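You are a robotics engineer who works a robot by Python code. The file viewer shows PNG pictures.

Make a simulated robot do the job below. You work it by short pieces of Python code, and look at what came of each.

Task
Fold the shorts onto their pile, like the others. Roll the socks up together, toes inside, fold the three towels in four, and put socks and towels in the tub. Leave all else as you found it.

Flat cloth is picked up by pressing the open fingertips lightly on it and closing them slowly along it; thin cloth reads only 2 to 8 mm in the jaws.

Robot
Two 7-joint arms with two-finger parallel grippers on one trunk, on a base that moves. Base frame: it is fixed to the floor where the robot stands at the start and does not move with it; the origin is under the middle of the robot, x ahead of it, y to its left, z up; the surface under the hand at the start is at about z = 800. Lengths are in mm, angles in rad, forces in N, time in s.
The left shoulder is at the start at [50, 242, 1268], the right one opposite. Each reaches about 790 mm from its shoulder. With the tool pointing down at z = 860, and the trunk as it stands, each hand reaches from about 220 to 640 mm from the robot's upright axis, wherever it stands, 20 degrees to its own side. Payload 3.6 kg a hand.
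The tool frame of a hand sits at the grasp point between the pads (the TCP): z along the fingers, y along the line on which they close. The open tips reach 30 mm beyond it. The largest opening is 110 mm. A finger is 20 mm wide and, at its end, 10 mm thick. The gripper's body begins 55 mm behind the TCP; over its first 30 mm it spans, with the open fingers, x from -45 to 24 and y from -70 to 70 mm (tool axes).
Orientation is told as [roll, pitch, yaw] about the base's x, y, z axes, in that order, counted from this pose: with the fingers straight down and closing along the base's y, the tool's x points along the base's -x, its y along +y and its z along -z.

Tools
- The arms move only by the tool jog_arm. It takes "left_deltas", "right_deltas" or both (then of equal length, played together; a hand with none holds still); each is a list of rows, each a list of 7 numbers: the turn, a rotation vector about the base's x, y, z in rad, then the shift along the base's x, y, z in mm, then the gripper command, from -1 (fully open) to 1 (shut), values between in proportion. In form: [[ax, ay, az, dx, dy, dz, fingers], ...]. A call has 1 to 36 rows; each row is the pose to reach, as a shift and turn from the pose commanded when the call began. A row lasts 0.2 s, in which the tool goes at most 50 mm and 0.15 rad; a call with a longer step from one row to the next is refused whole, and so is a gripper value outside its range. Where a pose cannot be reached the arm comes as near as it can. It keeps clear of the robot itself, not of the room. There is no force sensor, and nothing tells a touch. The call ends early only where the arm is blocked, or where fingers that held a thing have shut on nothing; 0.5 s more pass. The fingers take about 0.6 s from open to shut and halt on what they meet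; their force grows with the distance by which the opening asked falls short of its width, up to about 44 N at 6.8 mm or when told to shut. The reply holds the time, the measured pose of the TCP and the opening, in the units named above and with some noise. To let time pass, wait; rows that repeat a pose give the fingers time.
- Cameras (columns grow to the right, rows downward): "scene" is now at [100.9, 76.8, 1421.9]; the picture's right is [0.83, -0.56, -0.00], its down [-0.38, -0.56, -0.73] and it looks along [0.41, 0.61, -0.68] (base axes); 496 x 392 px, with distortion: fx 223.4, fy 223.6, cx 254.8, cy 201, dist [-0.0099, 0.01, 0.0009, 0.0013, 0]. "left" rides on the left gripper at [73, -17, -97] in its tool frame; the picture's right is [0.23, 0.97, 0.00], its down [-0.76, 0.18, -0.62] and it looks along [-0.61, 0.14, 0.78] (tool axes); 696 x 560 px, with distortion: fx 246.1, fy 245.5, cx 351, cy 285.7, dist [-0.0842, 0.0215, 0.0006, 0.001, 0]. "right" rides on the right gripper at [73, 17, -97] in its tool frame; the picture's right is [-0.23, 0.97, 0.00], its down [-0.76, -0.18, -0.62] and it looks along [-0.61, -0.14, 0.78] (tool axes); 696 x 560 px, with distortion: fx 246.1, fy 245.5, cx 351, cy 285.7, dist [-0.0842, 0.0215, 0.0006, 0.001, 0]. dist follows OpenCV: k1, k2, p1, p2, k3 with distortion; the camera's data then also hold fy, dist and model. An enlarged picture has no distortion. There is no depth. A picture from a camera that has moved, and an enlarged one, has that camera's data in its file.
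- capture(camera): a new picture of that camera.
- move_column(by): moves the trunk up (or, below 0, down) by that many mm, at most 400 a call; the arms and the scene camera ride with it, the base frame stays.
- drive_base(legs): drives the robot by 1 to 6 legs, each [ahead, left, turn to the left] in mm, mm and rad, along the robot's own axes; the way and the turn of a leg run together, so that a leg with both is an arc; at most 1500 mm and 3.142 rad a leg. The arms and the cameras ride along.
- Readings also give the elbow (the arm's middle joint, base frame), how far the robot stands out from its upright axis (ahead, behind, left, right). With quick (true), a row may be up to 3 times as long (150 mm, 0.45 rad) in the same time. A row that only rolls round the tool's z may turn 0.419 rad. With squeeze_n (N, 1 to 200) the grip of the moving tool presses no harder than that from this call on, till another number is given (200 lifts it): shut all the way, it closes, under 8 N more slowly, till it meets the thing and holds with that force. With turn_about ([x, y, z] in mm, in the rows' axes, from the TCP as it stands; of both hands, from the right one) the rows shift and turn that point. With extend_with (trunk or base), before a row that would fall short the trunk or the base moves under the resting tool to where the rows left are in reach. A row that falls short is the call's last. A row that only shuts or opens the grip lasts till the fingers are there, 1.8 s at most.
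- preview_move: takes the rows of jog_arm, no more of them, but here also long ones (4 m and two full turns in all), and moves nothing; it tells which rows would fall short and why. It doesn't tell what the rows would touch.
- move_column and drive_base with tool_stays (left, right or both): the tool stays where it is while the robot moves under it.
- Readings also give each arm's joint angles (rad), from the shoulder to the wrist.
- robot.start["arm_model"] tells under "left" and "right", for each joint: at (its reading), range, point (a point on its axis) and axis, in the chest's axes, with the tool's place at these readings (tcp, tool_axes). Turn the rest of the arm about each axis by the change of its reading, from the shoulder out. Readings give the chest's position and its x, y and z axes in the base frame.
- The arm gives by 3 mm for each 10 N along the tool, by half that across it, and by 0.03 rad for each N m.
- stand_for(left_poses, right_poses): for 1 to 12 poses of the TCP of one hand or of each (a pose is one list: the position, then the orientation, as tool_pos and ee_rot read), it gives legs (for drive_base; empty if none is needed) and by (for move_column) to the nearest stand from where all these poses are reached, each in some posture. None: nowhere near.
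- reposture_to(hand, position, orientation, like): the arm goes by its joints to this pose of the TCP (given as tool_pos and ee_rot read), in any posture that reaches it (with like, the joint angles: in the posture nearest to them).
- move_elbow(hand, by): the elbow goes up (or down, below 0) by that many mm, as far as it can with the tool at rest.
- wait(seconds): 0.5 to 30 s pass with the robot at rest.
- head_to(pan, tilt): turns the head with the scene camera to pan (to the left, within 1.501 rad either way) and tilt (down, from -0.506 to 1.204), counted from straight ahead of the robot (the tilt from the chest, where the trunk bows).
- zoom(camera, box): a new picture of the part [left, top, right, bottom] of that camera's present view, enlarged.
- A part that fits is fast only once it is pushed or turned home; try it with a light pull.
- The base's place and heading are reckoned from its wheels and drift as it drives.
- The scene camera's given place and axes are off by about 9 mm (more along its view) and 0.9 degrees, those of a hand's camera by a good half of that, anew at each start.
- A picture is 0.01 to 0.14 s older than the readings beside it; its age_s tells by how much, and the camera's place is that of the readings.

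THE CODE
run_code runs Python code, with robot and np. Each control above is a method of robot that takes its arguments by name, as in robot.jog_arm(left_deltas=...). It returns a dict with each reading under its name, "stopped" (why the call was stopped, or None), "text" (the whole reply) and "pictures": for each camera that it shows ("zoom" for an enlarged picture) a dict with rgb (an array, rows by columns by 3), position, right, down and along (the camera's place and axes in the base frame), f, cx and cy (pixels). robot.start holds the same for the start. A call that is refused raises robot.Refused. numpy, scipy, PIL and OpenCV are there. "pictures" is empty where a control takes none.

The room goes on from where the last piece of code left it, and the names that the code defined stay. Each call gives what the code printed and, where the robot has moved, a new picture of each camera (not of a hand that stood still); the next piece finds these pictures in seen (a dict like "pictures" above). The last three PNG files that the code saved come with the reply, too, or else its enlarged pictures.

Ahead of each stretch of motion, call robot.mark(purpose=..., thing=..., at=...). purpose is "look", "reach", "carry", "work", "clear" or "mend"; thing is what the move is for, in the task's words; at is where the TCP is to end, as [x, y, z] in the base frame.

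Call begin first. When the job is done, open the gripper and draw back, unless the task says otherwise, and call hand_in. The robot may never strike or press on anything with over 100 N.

Request:
begin()

```text
The code runs in /workdir/runs/start0.
time_s: 0.0
left_tool_pos: [316.7, 475.2, 1001.9]
left_ee_rot: [0.004, -0.007, -0.006]
left_finger_gap: 109.9
left_joint angles: [1.162, -0.25, 1.375, 2.054, 1.126, 2.323, 0.579]
left_elbow: [325.0, 192.9, 1127.0]
right_tool_pos: [346.7, 39.8, 1007.4]
right_ee_rot: [0.004, 0.0, 0.0]
right_finger_gap: 109.9
right_joint angles: [1.773, 0.059, -1.911, 1.822, -1.95, 1.442, -1.82]
right_elbow: [361.9, -233.1, 1296.0]
trunk travel left (down, up): [-383.0, 380.0]
robot x, y, heading: [2.7, -3.0, 0.004]
stands out: [430.0, 270.0, 540.0, 310.0]
chest position: [30.6, 0.2, 1269.5]
chest axes: [[0.9965, 0.0, -0.0837], [0.0, 1.0, -0.0001], [0.0837, 0.0001, 0.9965]]
head pan, tilt: [0.979, 0.749]
at 0 s; pictures: scene, right, left
```

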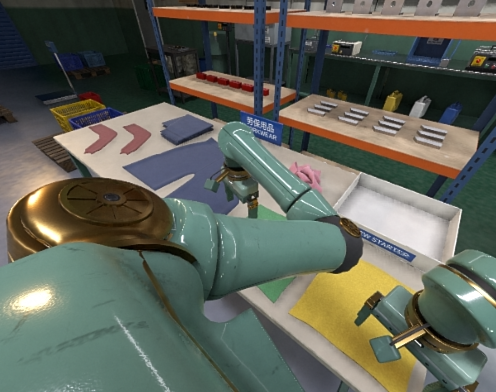

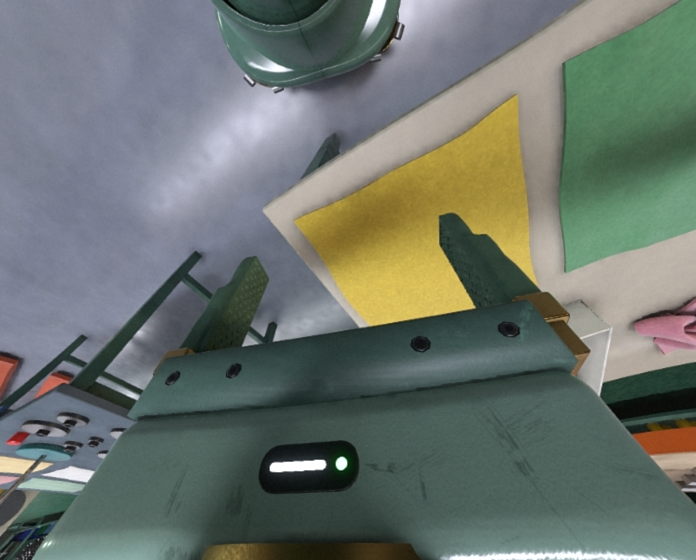

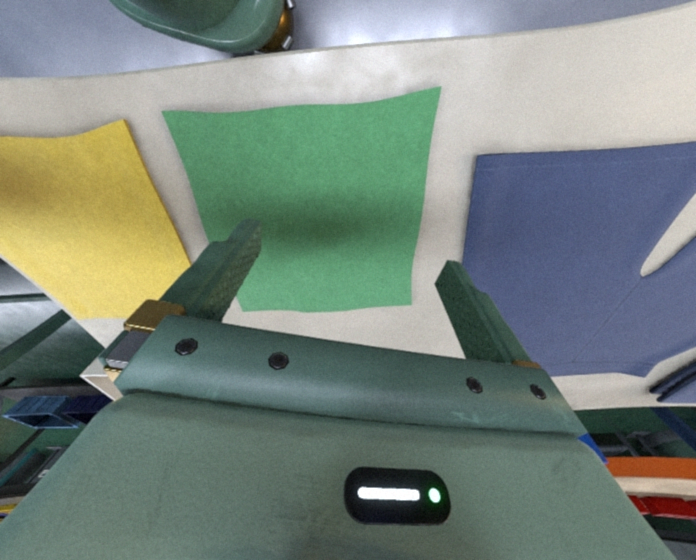

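```python
import numpy as np, cv2, json
from PIL import Image
print(robot.start.keys())
print(robot.start['text'])
for k,v in robot.start['pictures'].items():
    print(k,{a:(b if a!='rgb' else b.shape) for a,b in v.items()})
print(robot.start['arm_model'])
z1=robot.zoom(camera='scene',box=[40,80,260,254])
z2=robot.zoom(camera='scene',box=[250,130,496,324])
print(z1['text'])
print({a:(b if a!='rgb' else b.shape) for a,b in z1['pictures']['zoom'].items()})
```

```text
dict_keys(['stopped', 'text', 'time_s', 'left_tool_pos', 'left_ee_rot', 'left_finger_gap', 'left_joint angles', 'left_elbow', 'right_tool_pos', 'right_ee_rot', 'right_finger_gap', 'right_joint angles', 'right_elbow', 'trunk travel left (down, up)', 'robot x, y, heading', 'stands out', 'chest position', 'chest axes', 'head pan, tilt', 'pictures', 'arm_model'])
time_s: 0.0
left_tool_pos: [316.7, 475.2, 1001.9]
left_ee_rot: [0.004, -0.007, -0.006]
left_finger_gap: 109.9
left_joint angles: [1.162, -0.25, 1.375, 2.054, 1.126, 2.323, 0.579]
left_elbow: [325.0, 192.9, 1127.0]
right_tool_pos: [346.7, 39.8, 1007.4]
right_ee_rot: [0.004, 0.0, 0.0]
right_finger_gap: 109.9
right_joint angles: [1.773, 0.059, -1.911, 1.822, -1.95, 1.442, -1.82]
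right_elbow: [361.9, -233.1, 1296.0]
trunk travel left (down, up): [-383.0, 380.0]
robot x, y, heading: [2.7, -3.0, 0.004]
stands out: [430.0, 270.0, 540.0, 310.0]
chest position: [30.6, 0.2, 1269.5]
chest axes: [[0.9965, 0.0, -0.0837], [0.0, 1.0, -0.0001], [0.0837, 0.0001, 0.9965]]
head pan, tilt: [0.979, 0.749]
scene {'position': array([ 100.9,   76.8, 1421.9]), 'right': array([ 8.298e-01, -5.580e-01, -3.000e-04]), 'down': array([-0.3799, -0.5645, -0.7328]), 'along': array([ 0.4087,  0.6082, -0.6805]), 'f': 223.4, 'cx': 254.8, 'cy': 201.0, 'fy': 223.6, 'dist': array([-0.0099,  0.01  ,  0.0009,  0.0013,  0.    ]), 'model': 'radial', 'age_s': 0.044, 'rgb': (392, 496, 3)}
right {'position': array([ 272.6,   55.8, 1105.1]), 'right': array([0.2277, 0.9738, 0.003 ]), 'down': array([ 0.7619, -0.1801,  0.6222]), 'along': array([ 0.6063, -0.1393, -0.7829]), 'f': 246.1, 'cx': 351.0, 'cy': 285.7, 'fy': 245.5, 'dist': array([-0.0842,  0.0215,  0.0006,  0.001 ,  0.    ]), 'model': 'radial', 'age_s': 0.045, 'rgb': (560, 696, 3)}
left {'position': array([ 243.2,  457. , 1098. ]), 'right': array([-0.2215,  0.9752,  0.0013]), 'down': array([0.7588, 0.1715, 0.6283]), 'along': array([ 0.6125,  0.1402, -0.778 ]), 'f': 246.1, 'cx': 351.0, 'cy': 285.7, 'fy': 245.5, 'dist': array([-0.0842,  0.0215,  0.0006,  0.001 ,  0.    ]), 'model': 'radial', 'age_s': 0.036, 'rgb': (560, 696, 3)}
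{'left': {'at': [1.16239, -0.24906, 1.37445, 2.05443, 1.12521, 2.32234, 0.57945], 'range': [[-1.15192, 2.96706], [-0.40143, 2.56563], [-2.56563, 2.56563], [0.03491, 2.51327], [-2.86234, 2.86234], [-2.86234, 2.86234], [-3.00197, 3.00197]], 'point': [[19.4, 173.5, 0.2], [19.4, 241.5, 0.3], [102.6, 218.5, -35.7], [305.7, 192.4, -117.3], [319.0, 287.0, -102.8], [289.9, 474.3, -53.4], [294.9, 474.5, -108.1]], 'axis': [[0.0, -1.0, -0.0001], [0.3967, -0.0001, 0.9179], [-0.8896, 0.2464, 0.3845], [0.345, -0.1892, 0.9194], [0.1487, -0.9561, -0.2525], [-0.5211, -0.7237, 0.4525], [-0.0905, -0.0033, 0.9959]], 'slides': [False, False, False, False, False, False, False], 'tcp': [307.1, 474.9, -242.6], 'tool_axes': [[-0.9959, 0.0054, -0.0905], [0.005, 1.0, 0.0037], [0.0905, 0.0033, -0.9959]]}, 'right': {'at': [1.77291, 0.05986, -1.91061, 1.82247, -1.94953, 1.44164, -1.81951], 'range': [[-1.15192, 2.96706], [-0.40143, 2.56563], [-2.56563, 2.56563], [0.03491, 2.51327], [-2.86234, 2.86234], [-2.86234, 2.86234], [-3.00197, 3.00197]], 'point': [[19.4, -173.8, 0.2], [19.4, -241.9, 0.2], [110.9, -247.5, 19.0], [328.0, -233.1, 53.7], [345.0, -142.6, 24.3], [320.5, 38.8, -45.2], [325.1, 39.0, -100.0]], 'axis': [[0.0, -1.0, -0.0001], [0.2012, 0.0001, -0.9795], [0.9778, -0.0598, 0.2009], [-0.1702, 0.3327, 0.9276], [-0.125, 0.9264, -0.3552], [-0.7945, 0.2149, -0.568], [0.0838, 0.0035, -0.9965]], 'slides': [False, False, False, False, False, False, False], 'tcp': [336.5, 39.5, -234.6], 'tool_axes': [[-0.9965, -0.0001, -0.0839], [-0.0004, 1.0, 0.0035], [0.0838, 0.0035, -0.9965]]}}
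2.22 times; it has an f, cx and cy of its own
{'position': array([ 100.9,   76.8, 1421.9]), 'right': array([ 8.298e-01, -5.580e-01, -3.000e-04]), 'down': array([-0.3799, -0.5645, -0.7328]), 'along': array([ 0.4087,  0.6082, -0.6805]), 'f': 496.3, 'cx': 481.7, 'cy': 270.0, 'age_s': 0.044, 'rgb': (388, 496, 3)}
at 0 s; pictures: 002_zoom.png, 003_zoom.png
```

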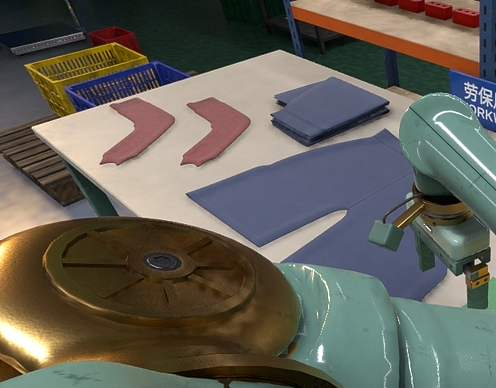

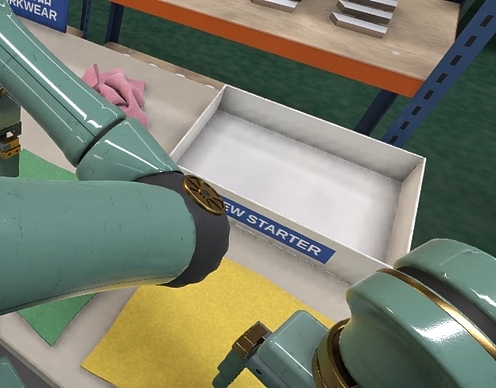

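```python
def K_of(p):
    return np.array([[p['f'],0,p['cx']],[0,p.get('fy',p['f']),p['cy']],[0,0,1.]])
def D_of(p): return np.array(p.get('dist',np.zeros(5)),float)
def Rm(p): return np.array([p['right'],p['down'],p['along']],float)
def ray(p,u,v):
    n=cv2.undistortPointsIter(np.array([[[u,v]]],float),K_of(p),D_of(p),None,None,(3,50,1e-9))[0,0]
    d=Rm(p).T@np.array([n[0],n[1],1.]); return d/np.linalg.norm(d)
def bp(p,u,v,z=800):
    d=ray(p,u,v); o=np.array(p['position'],float)
    return o+d*(z-o[2])/d[2]
def proj(p,P):
    P=np.atleast_2d(np.array(P,float)); c=(P-p['position'])@Rm(p).T
    x=c[:,0]/c[:,2]; y=c[:,1]/c[:,2]; k=D_of(p); r2=x*x+y*y
    f=1+k[0]*r2+k[1]*r2*r2+k[4]*r2**3
    xd=x*f+2*k[2]*x*y+k[3]*(r2+2*x*x); yd=y*f+k[2]*(r2+2*y*y)+2*k[3]*x*y
    K=K_of(p); uv=np.stack([K[0,0]*xd+K[0,2],K[1,1]*yd+K[1,2]],1)
    uv[(c[:,2]<=1)|(r2>4.5)]=-1e4
    return uv
def ortho(p,x0,x1,y0,y1,z=800,s=1.0,grid=100):
    # image up = +x, image left = +y
    xs=np.arange(x1,x0,-1/s); ys=np.arange(y1,y0,-1/s)
    X,Y=np.meshgrid(xs,ys,indexing='ij')
    uv=proj(p,np.stack([X.ravel(),Y.ravel(),np.full(X.size,z)],1)).reshape(X.shape+(2,)).astype(np.float32)
    im=cv2.remap(np.ascontiguousarray(p['rgb']),uv[...,0],uv[...,1],cv2.INTER_CUBIC)
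    if grid:
        ov=im.copy()
        for x in range(int(np.ceil(x0/grid))*grid,int(x1)+1,grid):
            r=int(round((x1-x)*s)); cv2.line(ov,(0,r),(im.shape[1],r),(255,255,255),1)
        for y in range(int(np.ceil(y0/grid))*grid,int(y1)+1,grid):
            c=int(round((y1-y)*s)); cv2.line(ov,(c,0),(c,im.shape[0]),(255,255,255),1)
        im=cv2.addWeighted(im,0.7,ov,0.3,0)
        for x in range(int(np.ceil(x0/grid))*grid,int(x1)+1,grid):
            r=int(round((x1-x)*s)); cv2.putText(im,str(x),(2,r-2),0,0.4,(255,0,0),1)
        for y in range(int(np.ceil(y0/grid))*grid,int(y1)+1,grid):
            c=int(round((y1-y)*s)); cv2.putText(im,str(y),(c+2,12),0,0.4,(255,0,0),1)
    return im
def save(im,name): Image.fromarray(im).save(name)
S0=robot.start['pictures']
save(ortho(S0['scene'],0,1100,-300,1800,s=0.6),'o_scene.png')
save(ortho(S0['left'],0,1100,-300,1800,s=0.6),'o_left.png')
save(ortho(S0['right'],0,1100,-300,1800,s=0.6),'o_right.png')
```

```text
at 0 s; pictures: o_scene.png, o_left.png, o_right.png
```

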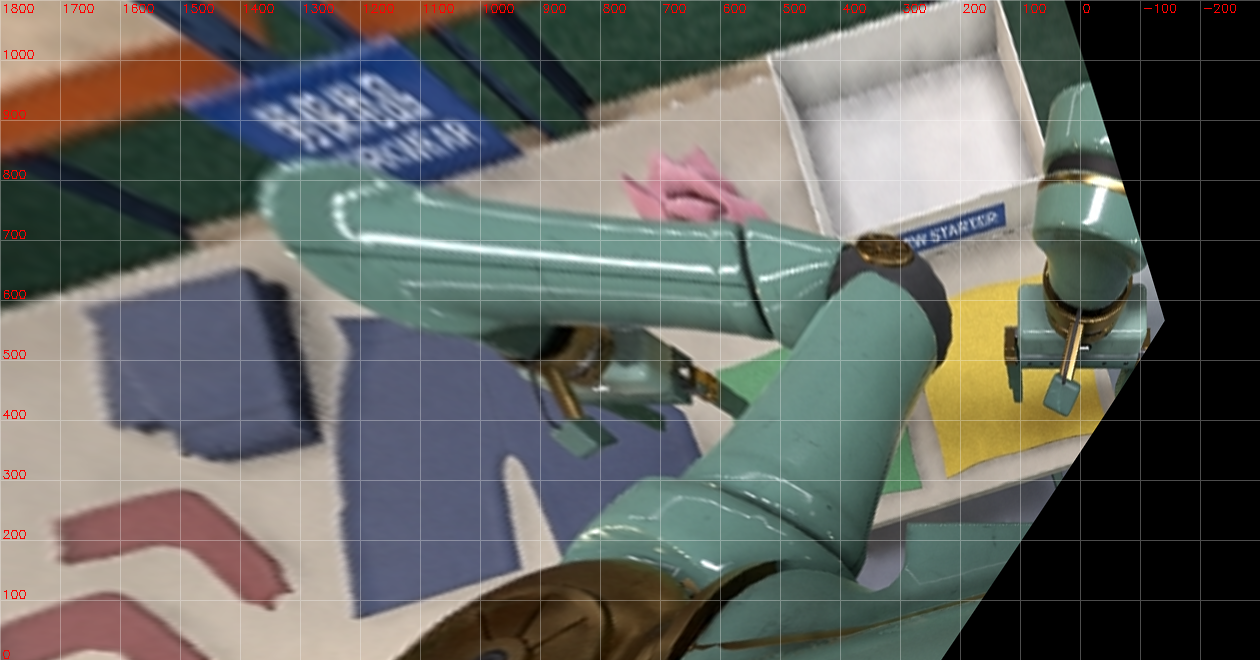

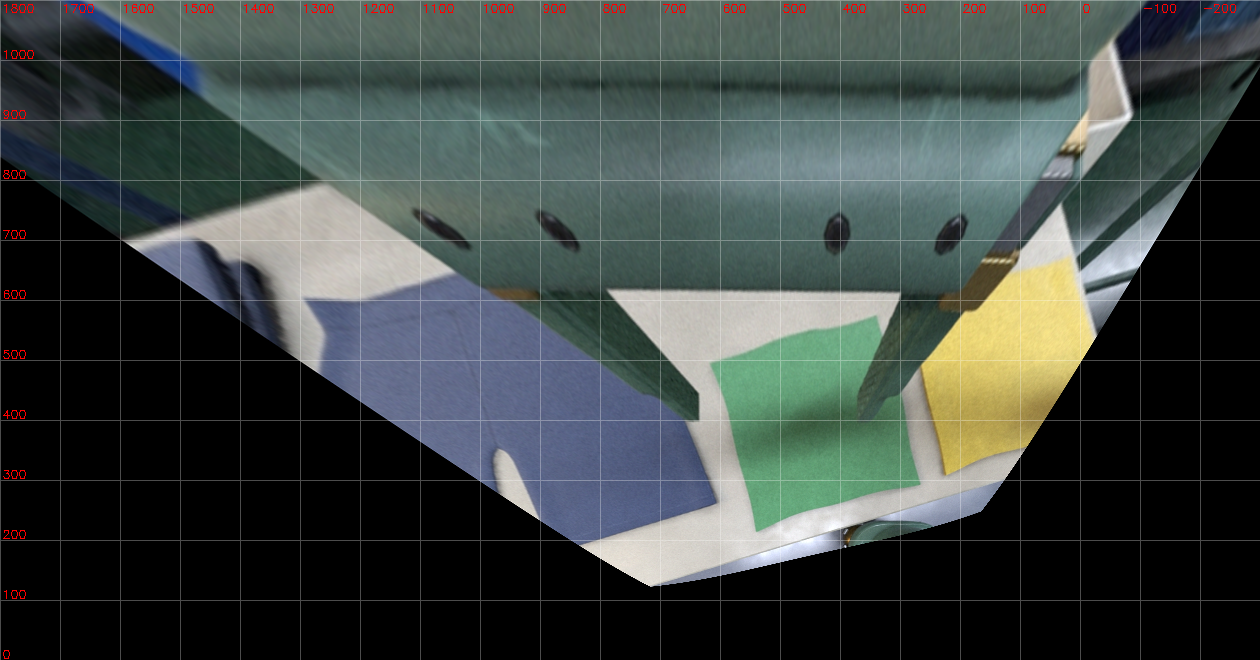

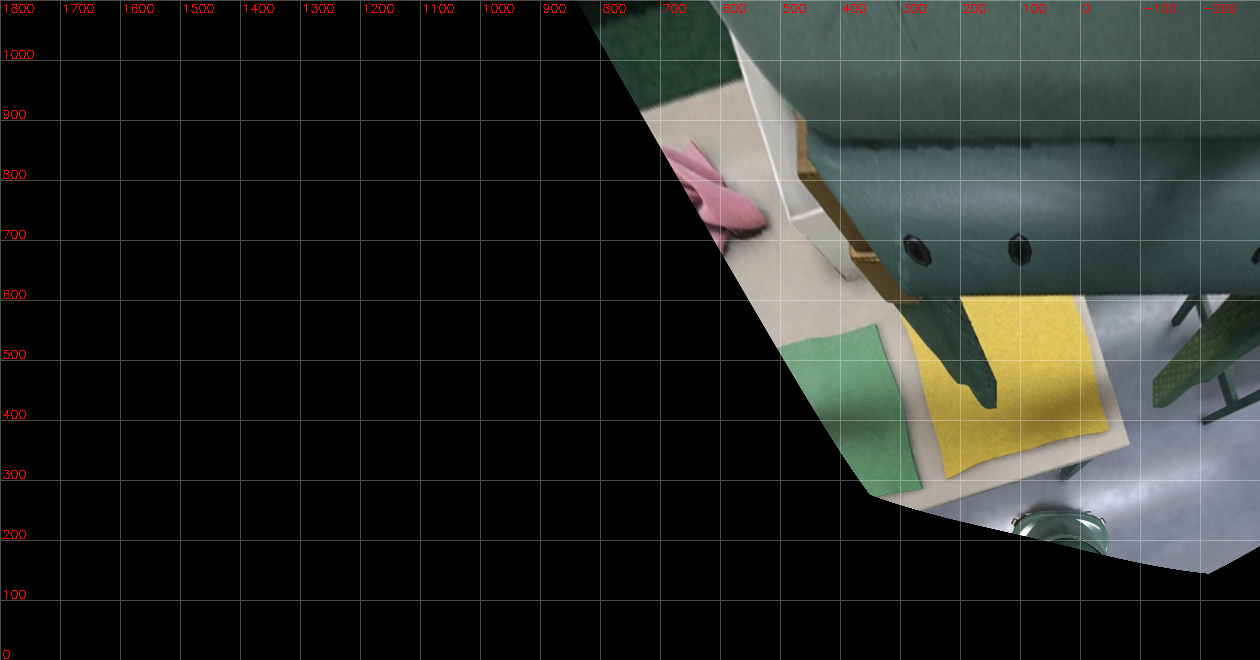

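```python
z1=robot.zoom(camera='scene',box=[145,95,228,160])
z2=robot.zoom(camera='scene',box=[70,105,165,180])
z3=robot.zoom(camera='scene',box=[265,145,348,210])
for i,z in enumerate([z1,z2,z3]):
    im=z['pictures']['zoom']['rgb']; save(cv2.resize(im,None,fx=2,fy=2,interpolation=cv2.INTER_CUBIC),f'z{i}.png')
```

```text
at 0 s; pictures: z0.png, z1.png, z2.png
```

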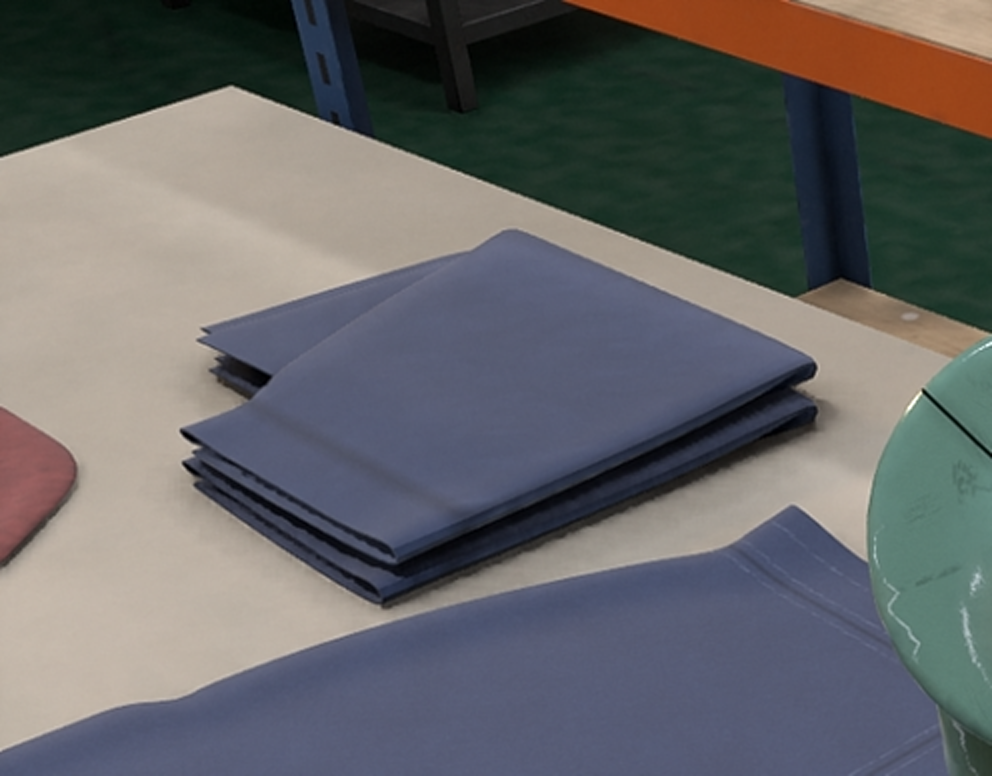

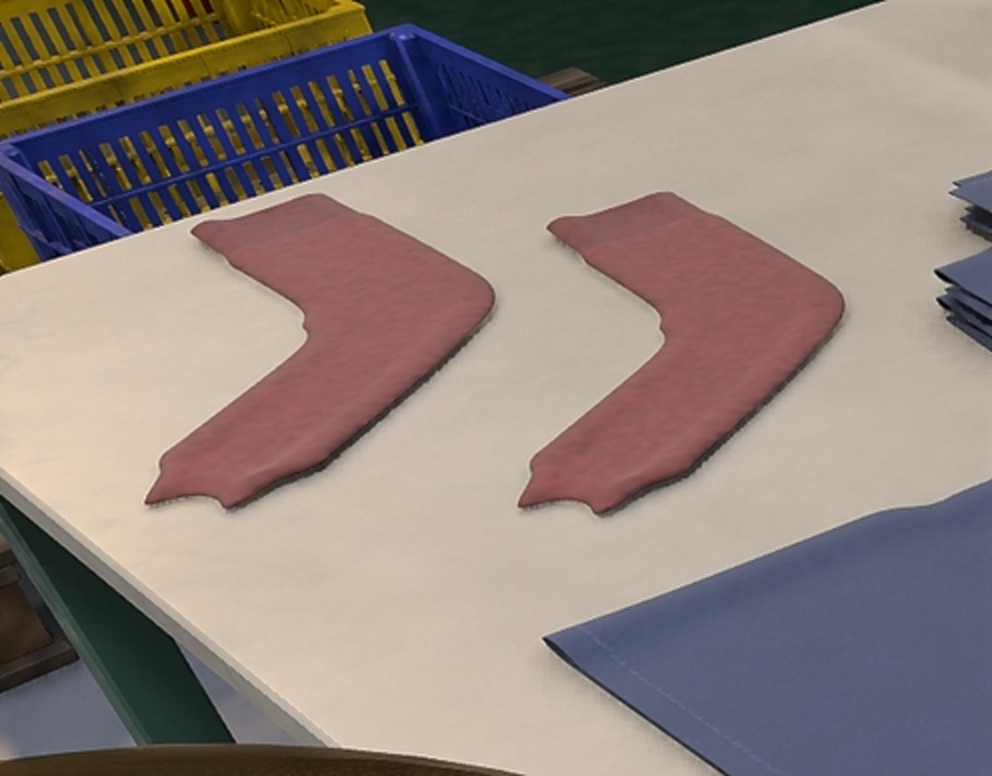

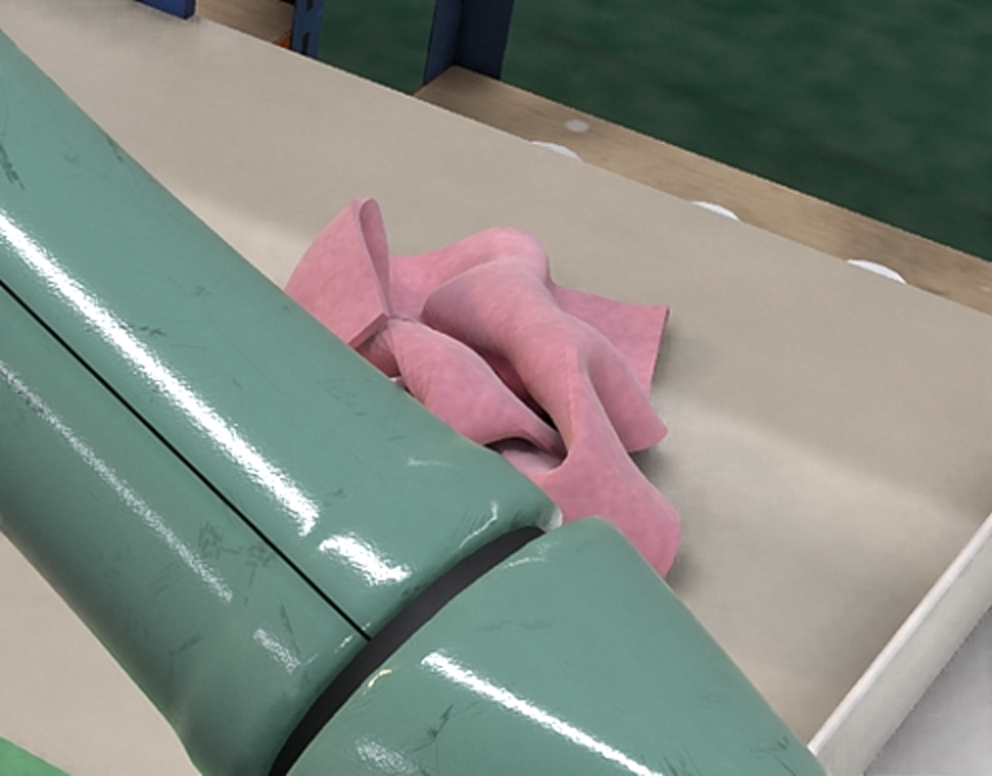

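```python
p=S0['right']; 
for uv in [(263,210),(400,118),(583,0),(330,282)]: print('R',uv,bp(p,*uv).round())
p=S0['left']
for uv in [(0,75),(200,62),(400,45),(600,20),(690,5)]: print('L',uv,bp(p,*uv).round())
p=S0['scene']
for uv in [(53,137),(164,102),(262,309),(330,374)]: print('S',uv,bp(p,*uv).round())
for x in (600,700,750,800,850,900):
    print(x, robot.stand_for(left_poses=[[x,200,830,0,0,0]],right_poses=[[x,-200,830,0,0,0]])['text'])
r=robot.preview_move(left_deltas=[[0,0,0,400,-275,-170,-1]])
print(r['text'])
```

```text
R (263, 210) [361. -81. 800.]
R (400, 118) [300. 103. 800.]
R (583, 0) [249. 266. 800.]
R (330, 282) [494. -29. 800.]
L (0, 75) [300. 128. 800.]
L (200, 62) [245. 312. 800.]
L (400, 45) [195. 492. 800.]
L (600, 20) [141. 655. 800.]
L (690, 5) [125. 716. 800.]
S (53, 137) [-211. 1770.  800.]
S (164, 102) [ 520. 1985.  800.]
S (262, 309) [252. 268. 800.]
S (330, 374) [297.  69. 800.]
600 legs: [[75.0, 0.0, 0.0]]
by: -100.0
700 legs: [[75.0, -75.0, 0.0]]
by: -300.0
750 legs: [[525.0, -300.0, 0.0]]
by: 0.0
800 legs: [[525.0, -300.0, 0.0]]
by: 0.0
850 legs: [[600.0, -300.0, 0.0]]
by: 0.0
900 legs: [[600.0, -300.0, 0.0]]
by: -100.0
left hand would fall short: row 1 (row 1: the arm is stretched; short by 126.0 mm and 0.0 rad; the last pose is in reach with the trunk moved by -300.0 mm; with extend_with the robot looks for a place from which the rows are in reach)
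at 0 s; pictures: scene
```

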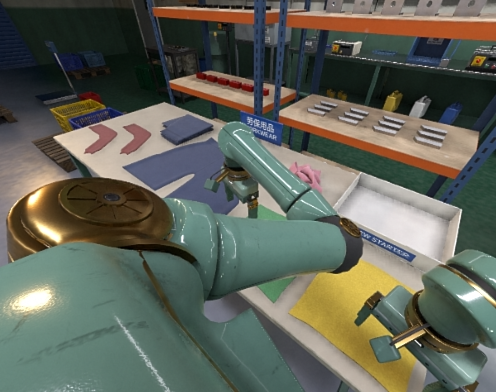

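```python
z1=robot.zoom(camera='right',box=[190,0,430,193])
z2=robot.zoom(camera='left',box=[90,0,330,193])
z3=robot.zoom(camera='left',box=[440,100,696,420])
```

```text
at 0 s; pictures: 015_zoom.png, 016_zoom.png, 017_zoom.png
```

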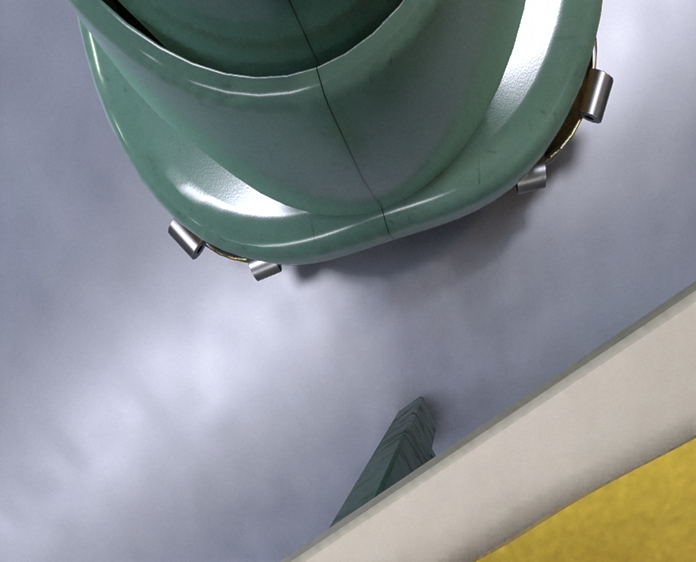

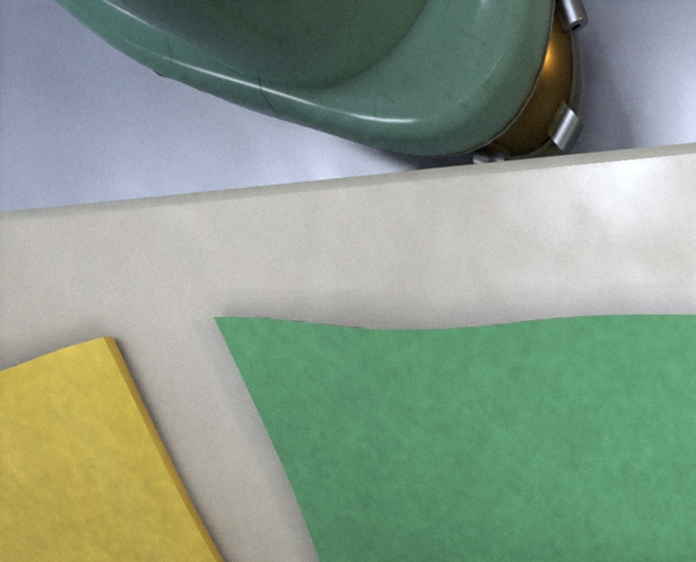

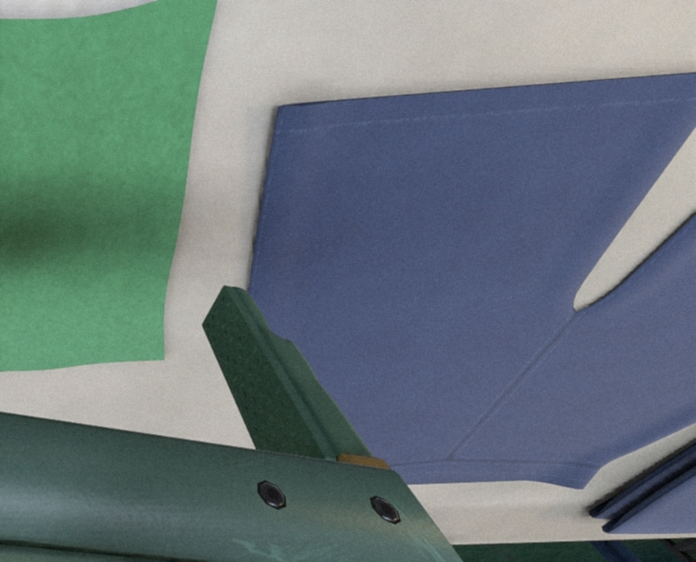

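```python
TH=0.289
def T2W(a,b): return np.array([a*np.cos(TH)-b*np.sin(TH),a*np.sin(TH)+b*np.cos(TH)])
def W2T(P): return np.array([P[0]*np.cos(TH)+P[1]*np.sin(TH),-P[0]*np.sin(TH)+P[1]*np.cos(TH)]+list(P[2:]))
import time
t=time.time()
for a in (650,700,750,800,850,900,950):
  for pit in (0,-0.6):
    l=list(T2W(a,1000))+[830,0,pit,TH]; r=list(T2W(a,700))+[830,0,pit,TH]
    o=robot.stand_for(left_poses=[l],right_poses=[r])
    legs=o.get('legs')
    s=''
    if legs:
        x,y,h=2.7,-3,0.004
        for L in legs:
            x+=L[0]*np.cos(h)-L[1]*np.sin(h); y+=L[0]*np.sin(h)+L[1]*np.cos(h); h+=L[2]
        s=(W2T([x,y]).round(),round(h-TH,2))
    print(a,pit,legs,o.get('by'),s)
print(time.time()-t)
```

```text
650 0 [[0.0, 750.0, 0.0], [0.0, 0.0, 0.262]] -100.0 (array([213., 716.]), -0.02)
650 -0.6 [[0.0, 750.0, 0.0]] -100.0 (array([213., 716.]), -0.28)
700 0 [[0.0, 825.0, 0.0], [0.0, 0.0, 0.262]] -100.0 (array([234., 788.]), -0.02)
700 -0.6 [[0.0, 750.0, 0.0]] -100.0 (array([213., 716.]), -0.28)
750 0 [[0.0, 825.0, 0.0], [0.0, 0.0, 0.262]] -100.0 (array([234., 788.]), -0.02)
750 -0.6 [[0.0, 750.0, 0.0], [0.0, 0.0, 0.262]] -100.0 (array([213., 716.]), -0.02)
800 0 [[0.0, 825.0, 0.0], [0.0, 0.0, 0.262]] -100.0 (array([234., 788.]), -0.02)
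800 -0.6 [[0.0, 825.0, 0.0], [0.0, 0.0, 0.262]] -100.0 (array([234., 788.]), -0.02)
850 0 None None 
850 -0.6 [[0.0, 825.0, 0.0], [0.0, 0.0, 0.262]] -100.0 (array([234., 788.]), -0.02)
900 0 None None 
900 -0.6 [[0.0, 825.0, 0.0], [0.0, 0.0, 0.262]] -100.0 (array([234., 788.]), -0.02)
950 0 None None 
950 -0.6 None None 
2.84124493598938
at 0 s; pictures: scene
```

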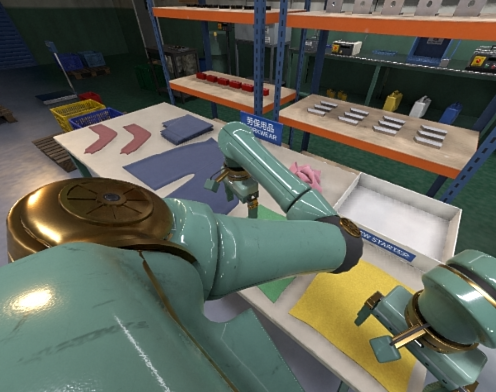

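```python
robot.mark(purpose='look',thing='table edge and shorts',at=[316.7,475.2,1001.9])
r=robot.head_to(pan=0.0,tilt=0.95)
print(r['text'])
c=robot.capture(camera='scene')['pictures']['scene']
print(c['position'],c['along'])
save(cv2.resize(c['rgb'],None,fx=2,fy=2,interpolation=cv2.INTER_CUBIC),'s.png')
S1=c
```

```text
time_s: 1.6
left_tool_pos: [316.7, 475.2, 1001.9]
left_ee_rot: [0.004, -0.007, -0.006]
left_finger_gap: 109.9
left_joint angles: [1.162, -0.25, 1.375, 2.054, 1.126, 2.323, 0.579]
left_elbow: [325.0, 192.9, 1127.0]
right_tool_pos: [346.7, 39.8, 1007.4]
right_ee_rot: [0.004, 0.0, 0.0]
right_finger_gap: 109.9
right_joint angles: [1.773, 0.059, -1.911, 1.822, -1.95, 1.442, -1.82]
right_elbow: [361.9, -233.1, 1296.0]
trunk travel left (down, up): [-383.0, 380.0]
robot x, y, heading: [2.7, -3.0, 0.004]
stands out: [430.0, 270.0, 540.0, 310.0]
chest position: [30.6, 0.2, 1269.5]
chest axes: [[0.9965, 0.0, -0.0837], [0.0, 1.0, -0.0001], [0.0837, 0.0001, 0.9965]]
head pan, tilt: [0.002, 0.949]
[1.2960e+02 3.0000e-01 1.4045e+03] [ 5.820e-01  8.000e-04 -8.132e-01]
at 2 s; pictures: scene, s.png
```

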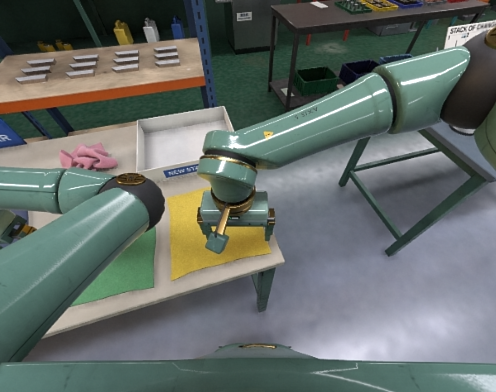

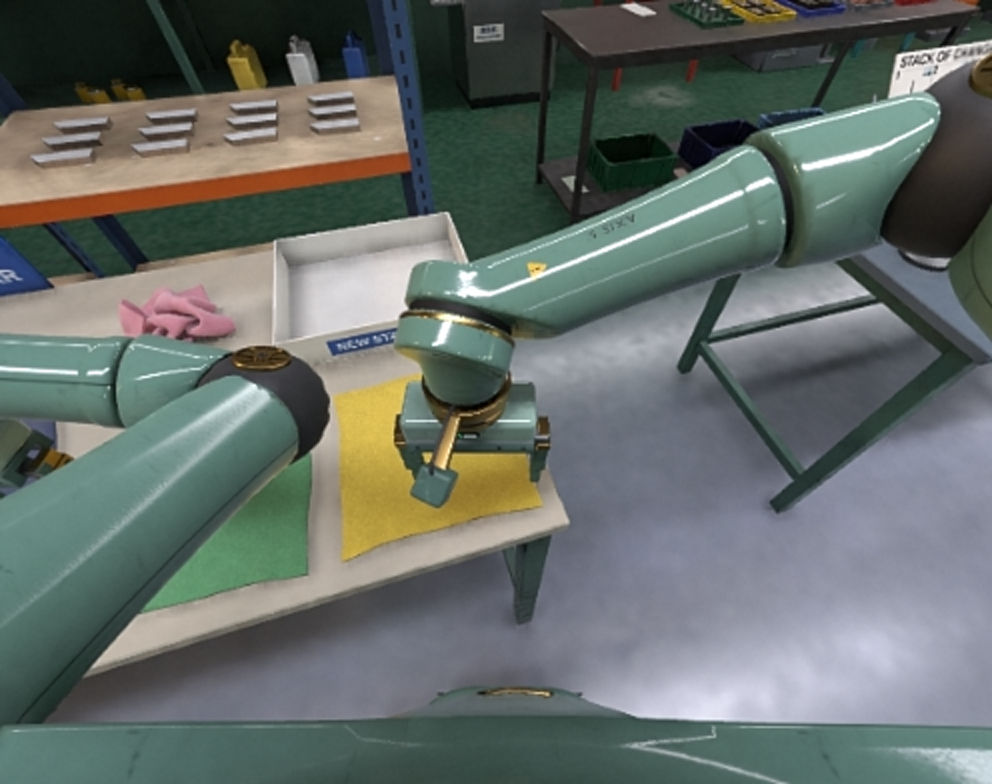

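```python
def tri(*obs):
    A=np.zeros((3,3));B=np.zeros(3)
    for p,u,v in obs:
        d=ray(p,u,v);M=np.eye(3)-np.outer(d,d);A+=M;B+=M@np.array(p['position'])
    X=np.linalg.solve(A,B)
    err=[np.linalg.norm(np.cross(ray(p,u,v),X-p['position'])) for p,u,v in obs]
    return X.round(1),np.round(err,1)
print('green NR',tri((S0['left'],162,111),(S0['right'],564,62),(S1,154,287)))
print('yellow NL',tri((S0['left'],124,119),(S0['right'],517,94),(S1,171,280)))
print('green FR',tri((S0['left'],243,311),(S0['right'],565,272)))
def orthoT(p,a0,a1,b0,b1,z=800,s=1.0,grid=100):
    xs=np.arange(a1,a0,-1/s); ys=np.arange(b1,b0,-1/s)
    A,B=np.meshgrid(xs,ys,indexing='ij')
    X,Y=T2W(A.ravel(),B.ravel())
    uv=proj(p,np.stack([X,Y,np.full(X.size,z)],1)).reshape(A.shape+(2,)).astype(np.float32)
    im=cv2.remap(np.ascontiguousarray(p['rgb']),uv[...,0],uv[...,1],cv2.INTER_CUBIC)
    if grid:
        ov=im.copy()
        gx=range(int(np.ceil(a0/grid))*grid,int(a1)+1,grid); gy=range(int(np.ceil(b0/grid))*grid,int(b1)+1,grid)
        for x in gx:
            r=int(round((a1-x)*s)); cv2.line(ov,(0,r),(im.shape[1],r),(255,255,255),1)
        for y in gy:
            c=int(round((b1-y)*s)); cv2.line(ov,(c,0),(c,im.shape[0]),(255,255,255),1)
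        im=cv2.addWeighted(im,0.7,ov,0.3,0)
        for x in gx:
            r=int(round((a1-x)*s)); cv2.putText(im,str(x),(2,r-2),0,0.4,(255,0,0),1)
        for y in gy:
            c=int(round((b1-y)*s)); cv2.putText(im,str(y),(c+2,12),0,0.4,(255,0,0),1)
    return im
save(orthoT(S0['scene'],250,1150,-250,1800,s=0.65),'a.png')
save(orthoT(S0['left'],250,1150,-250,1800,s=0.65),'b.png')
save(orthoT(S1,250,1150,-250,1800,s=0.65),'c.png')
from scipy.spatial.transform import Rotation as Rot
AM=robot.start['arm_model']
def fk(hand,q):
    m=AM[hand]; R=np.eye(3); t=np.zeros(3); pts=[]; axs=[]
    for i in range(7):
        p=np.array(m['point'][i]); ax=np.array(m['axis'][i]); ax=ax/np.linalg.norm(ax)
        pts.append(R@p+t); axs.append(R@ax)
        Ri=Rot.from_rotvec(ax*(q[i]-m['at'][i])).as_matrix()
        t=t+R@(p-Ri@p); R=R@Ri
    return R@np.array(m['tcp'])+t, R@np.array(m['tool_axes']).T, np.array(pts), np.array(axs)
st=robot.start
C=np.array(st['chest axes']).T; cp=np.array(st['chest position'])
for h in ('left','right'):
    P,R,pts,axs=fk(h,st[h+'_joint angles']); print(C@P+cp,(C@R).round(3)); print((pts@C.T+cp).round())
```

```text
green NR (array([288.9, 266.1, 797.2]), array([4.7, 2.3, 2.4]))
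yellow NL (array([305.4, 224.5, 798.7]), array([3.4, 2.2, 1.3]))
green FR (array([564. , 342.9, 802.6]), array([4.7, 4.7]))
[ 316.64576026  474.61813042 1001.59538564] [[-1.     0.007  0.007]
 [ 0.007  1.     0.002]
 [-0.007  0.002 -1.   ]]
[[  50.  174. 1268.]
 [  50.  242. 1268.]
 [ 130.  219. 1225.]
 [ 325.  192. 1127.]
 [ 340.  287. 1140.]
 [ 315.  474. 1192.]
 [ 316.  474. 1137.]]
[ 346.3096421    39.76438566 1007.44368076] [[-1.    -0.001  0.001]
 [-0.001  1.     0.003]
 [-0.001  0.003 -1.   ]]
[[  50. -174. 1268.]
 [  50. -242. 1268.]
 [ 143. -247. 1279.]
 [ 362. -233. 1296.]
 [ 376. -142. 1265.]
 [ 346.   39. 1198.]
 [ 346.   39. 1143.]]
at 2 s; pictures: a.png, b.png, c.png
```

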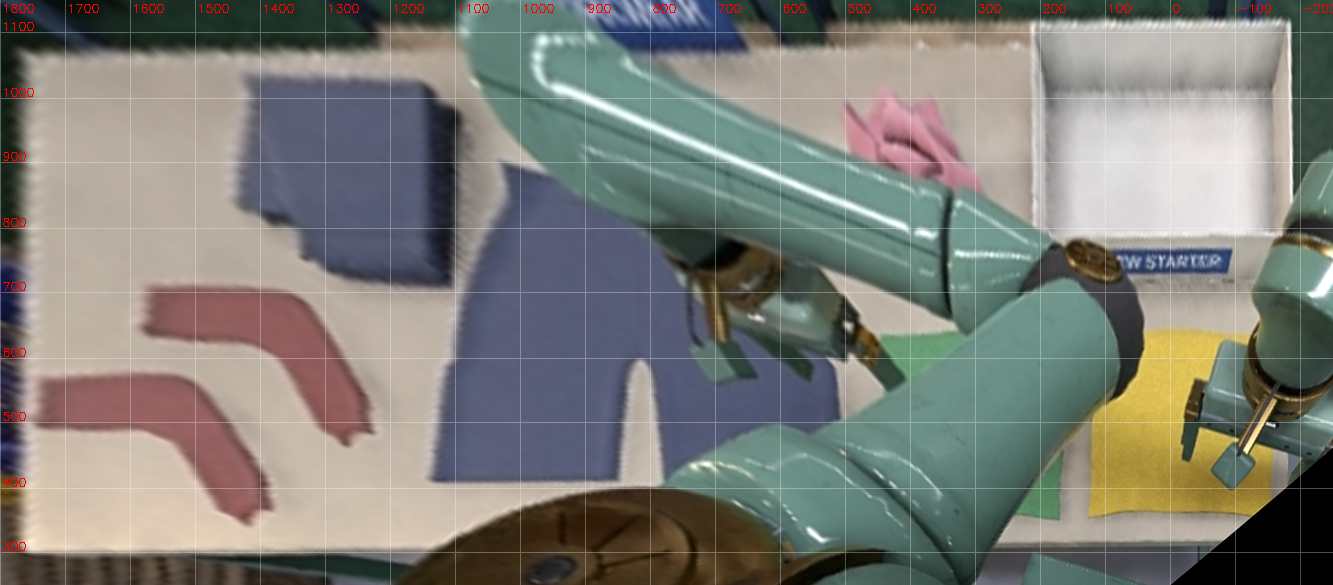

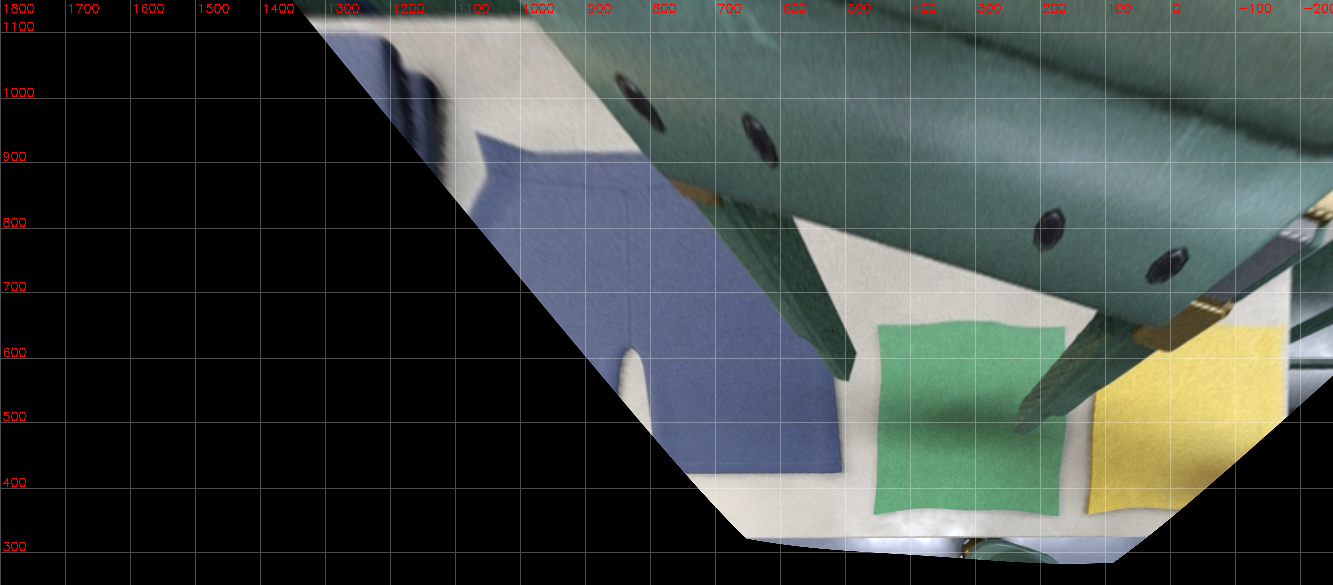

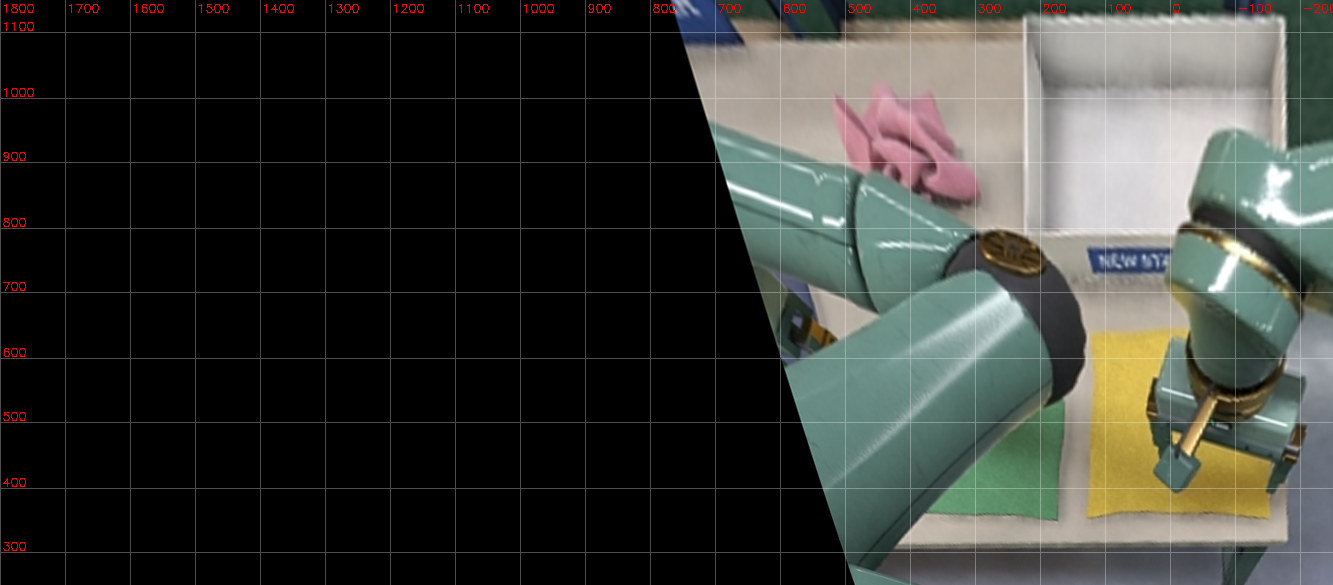

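```python
pr=z1['pictures']['zoom']; pl=z2['pictures']['zoom']
for uv in [(318,68),(384,215),(389,235),(290,0)]:
    d=ray(pr,*uv);o=pr['position']; t=-o[1]/d[1]
    print(uv,[bp(pr,*uv,z).round() for z in (200,300,400,500,600)])
print(tri((pr,389,235),(pl,268,105)))
print(tri((pr,384,215),(pl,261,85)))
z=robot.zoom(camera='scene',box=[190,300,320,392])
def probe(L,R):
    o=robot.stand_for(left_poses=L,right_poses=R) if R else robot.stand_for(left_poses=L)
    legs=o.get('legs'); s=''
    if legs:
        x,y,h=2.7,-3,0.004
        for L in legs:
            x+=L[0]*np.cos(h)-L[1]*np.sin(h); y+=L[0]*np.sin(h)+L[1]*np.cos(h); h+=L[2]
        s=(W2T([x,y]).round(),round(h-TH,2))
    return o.get('by'),s
for zz in (830,1000,1200):
  for a in (800,830,860,890,920,950,980):
    print(zz,a,probe([list(T2W(a,1060))+[zz,0,0,TH]],[list(T2W(a,580))+[zz,0,0,TH]]), probe([list(T2W(a,1060))+[zz,0,0,TH]],None))
```

```text
(318, 68) [array([ 72., -37., 200.]), array([ 94., -27., 300.]), array([116., -17., 400.]), array([139.,  -6., 500.]), array([161.,   4., 600.])]
(384, 215) [array([184.,  -7., 200.]), array([194.,  -0., 300.]), array([204.,   7., 400.]), array([213.,  14., 500.]), array([223.,  21., 600.])]
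(389, 235) [array([200.,  -7., 200.]), array([208.,  -0., 300.]), array([216.,   7., 400.]), array([224.,  14., 500.]), array([232.,  21., 600.])]
(290, 0) [array([ 28., -47., 200.]), array([ 55., -36., 300.]), array([ 82., -24., 400.]), array([109., -13., 500.]), array([136.,  -2., 600.])]
(array([204.9,  -4.9, 227.7]), array([2.3, 2.3]))
(array([191.5,  -4.6, 234.9]), array([4., 4.]))
830 800 (-100.0, (array([234., 788.]), -0.02)) (-100.0, (array([213., 716.]), -0.28))
830 830 (-100.0, (array([234., 788.]), -0.02)) (-100.0, (array([213., 716.]), -0.55))
830 860 (None, '') (-100.0, (array([213., 716.]), -0.55))
830 890 (None, '') (-100.0, (array([204., 953.]), -0.81))
830 920 (None, '') (-100.0, (array([204., 953.]), -0.81))
830 950 (None, '') (-100.0, (array([204., 953.]), -0.81))
830 980 (None, '') (-100.0, (array([204., 953.]), -0.81))
1000 800 (-100.0, (array([234., 788.]), -0.02)) (-100.0, (array([213., 716.]), -0.28))
1000 830 (-100.0, (array([234., 788.]), -0.02)) (-100.0, (array([213., 716.]), -0.28))
1000 860 (-100.0, (array([234., 788.]), -0.02)) (-100.0, (array([213., 716.]), -0.55))
1000 890 (None, '') (-100.0, (array([183., 881.]), -0.81))
1000 920 (None, '') (-100.0, (array([204., 953.]), -0.81))
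1000 950 (None, '') (-100.0, (array([204., 953.]), -0.81))
1000 980 (None, '') (-100.0, (array([204., 953.]), -0.81))
1200 800 (-100.0, (array([234., 788.]), -0.02)) (-100.0, (array([213., 716.]), -0.55))
1200 830 (-100.0, (array([234., 788.]), -0.02)) (100.0, (array([162., 809.]), -0.81))
1200 860 (None, '') (0.0, (array([183., 881.]), -0.81))
1200 890 (None, '') (0.0, (array([183., 881.]), -0.81))
1200 920 (None, '') (0.0, (array([183., 881.]), -0.81))
1200 950 (None, '') (0.0, (array([183., 881.]), -0.81))
1200 980 (None, '') (100.0, (array([ 174., 1118.]), -1.33))
at 2 s; pictures: scene, 036_zoom.png
```

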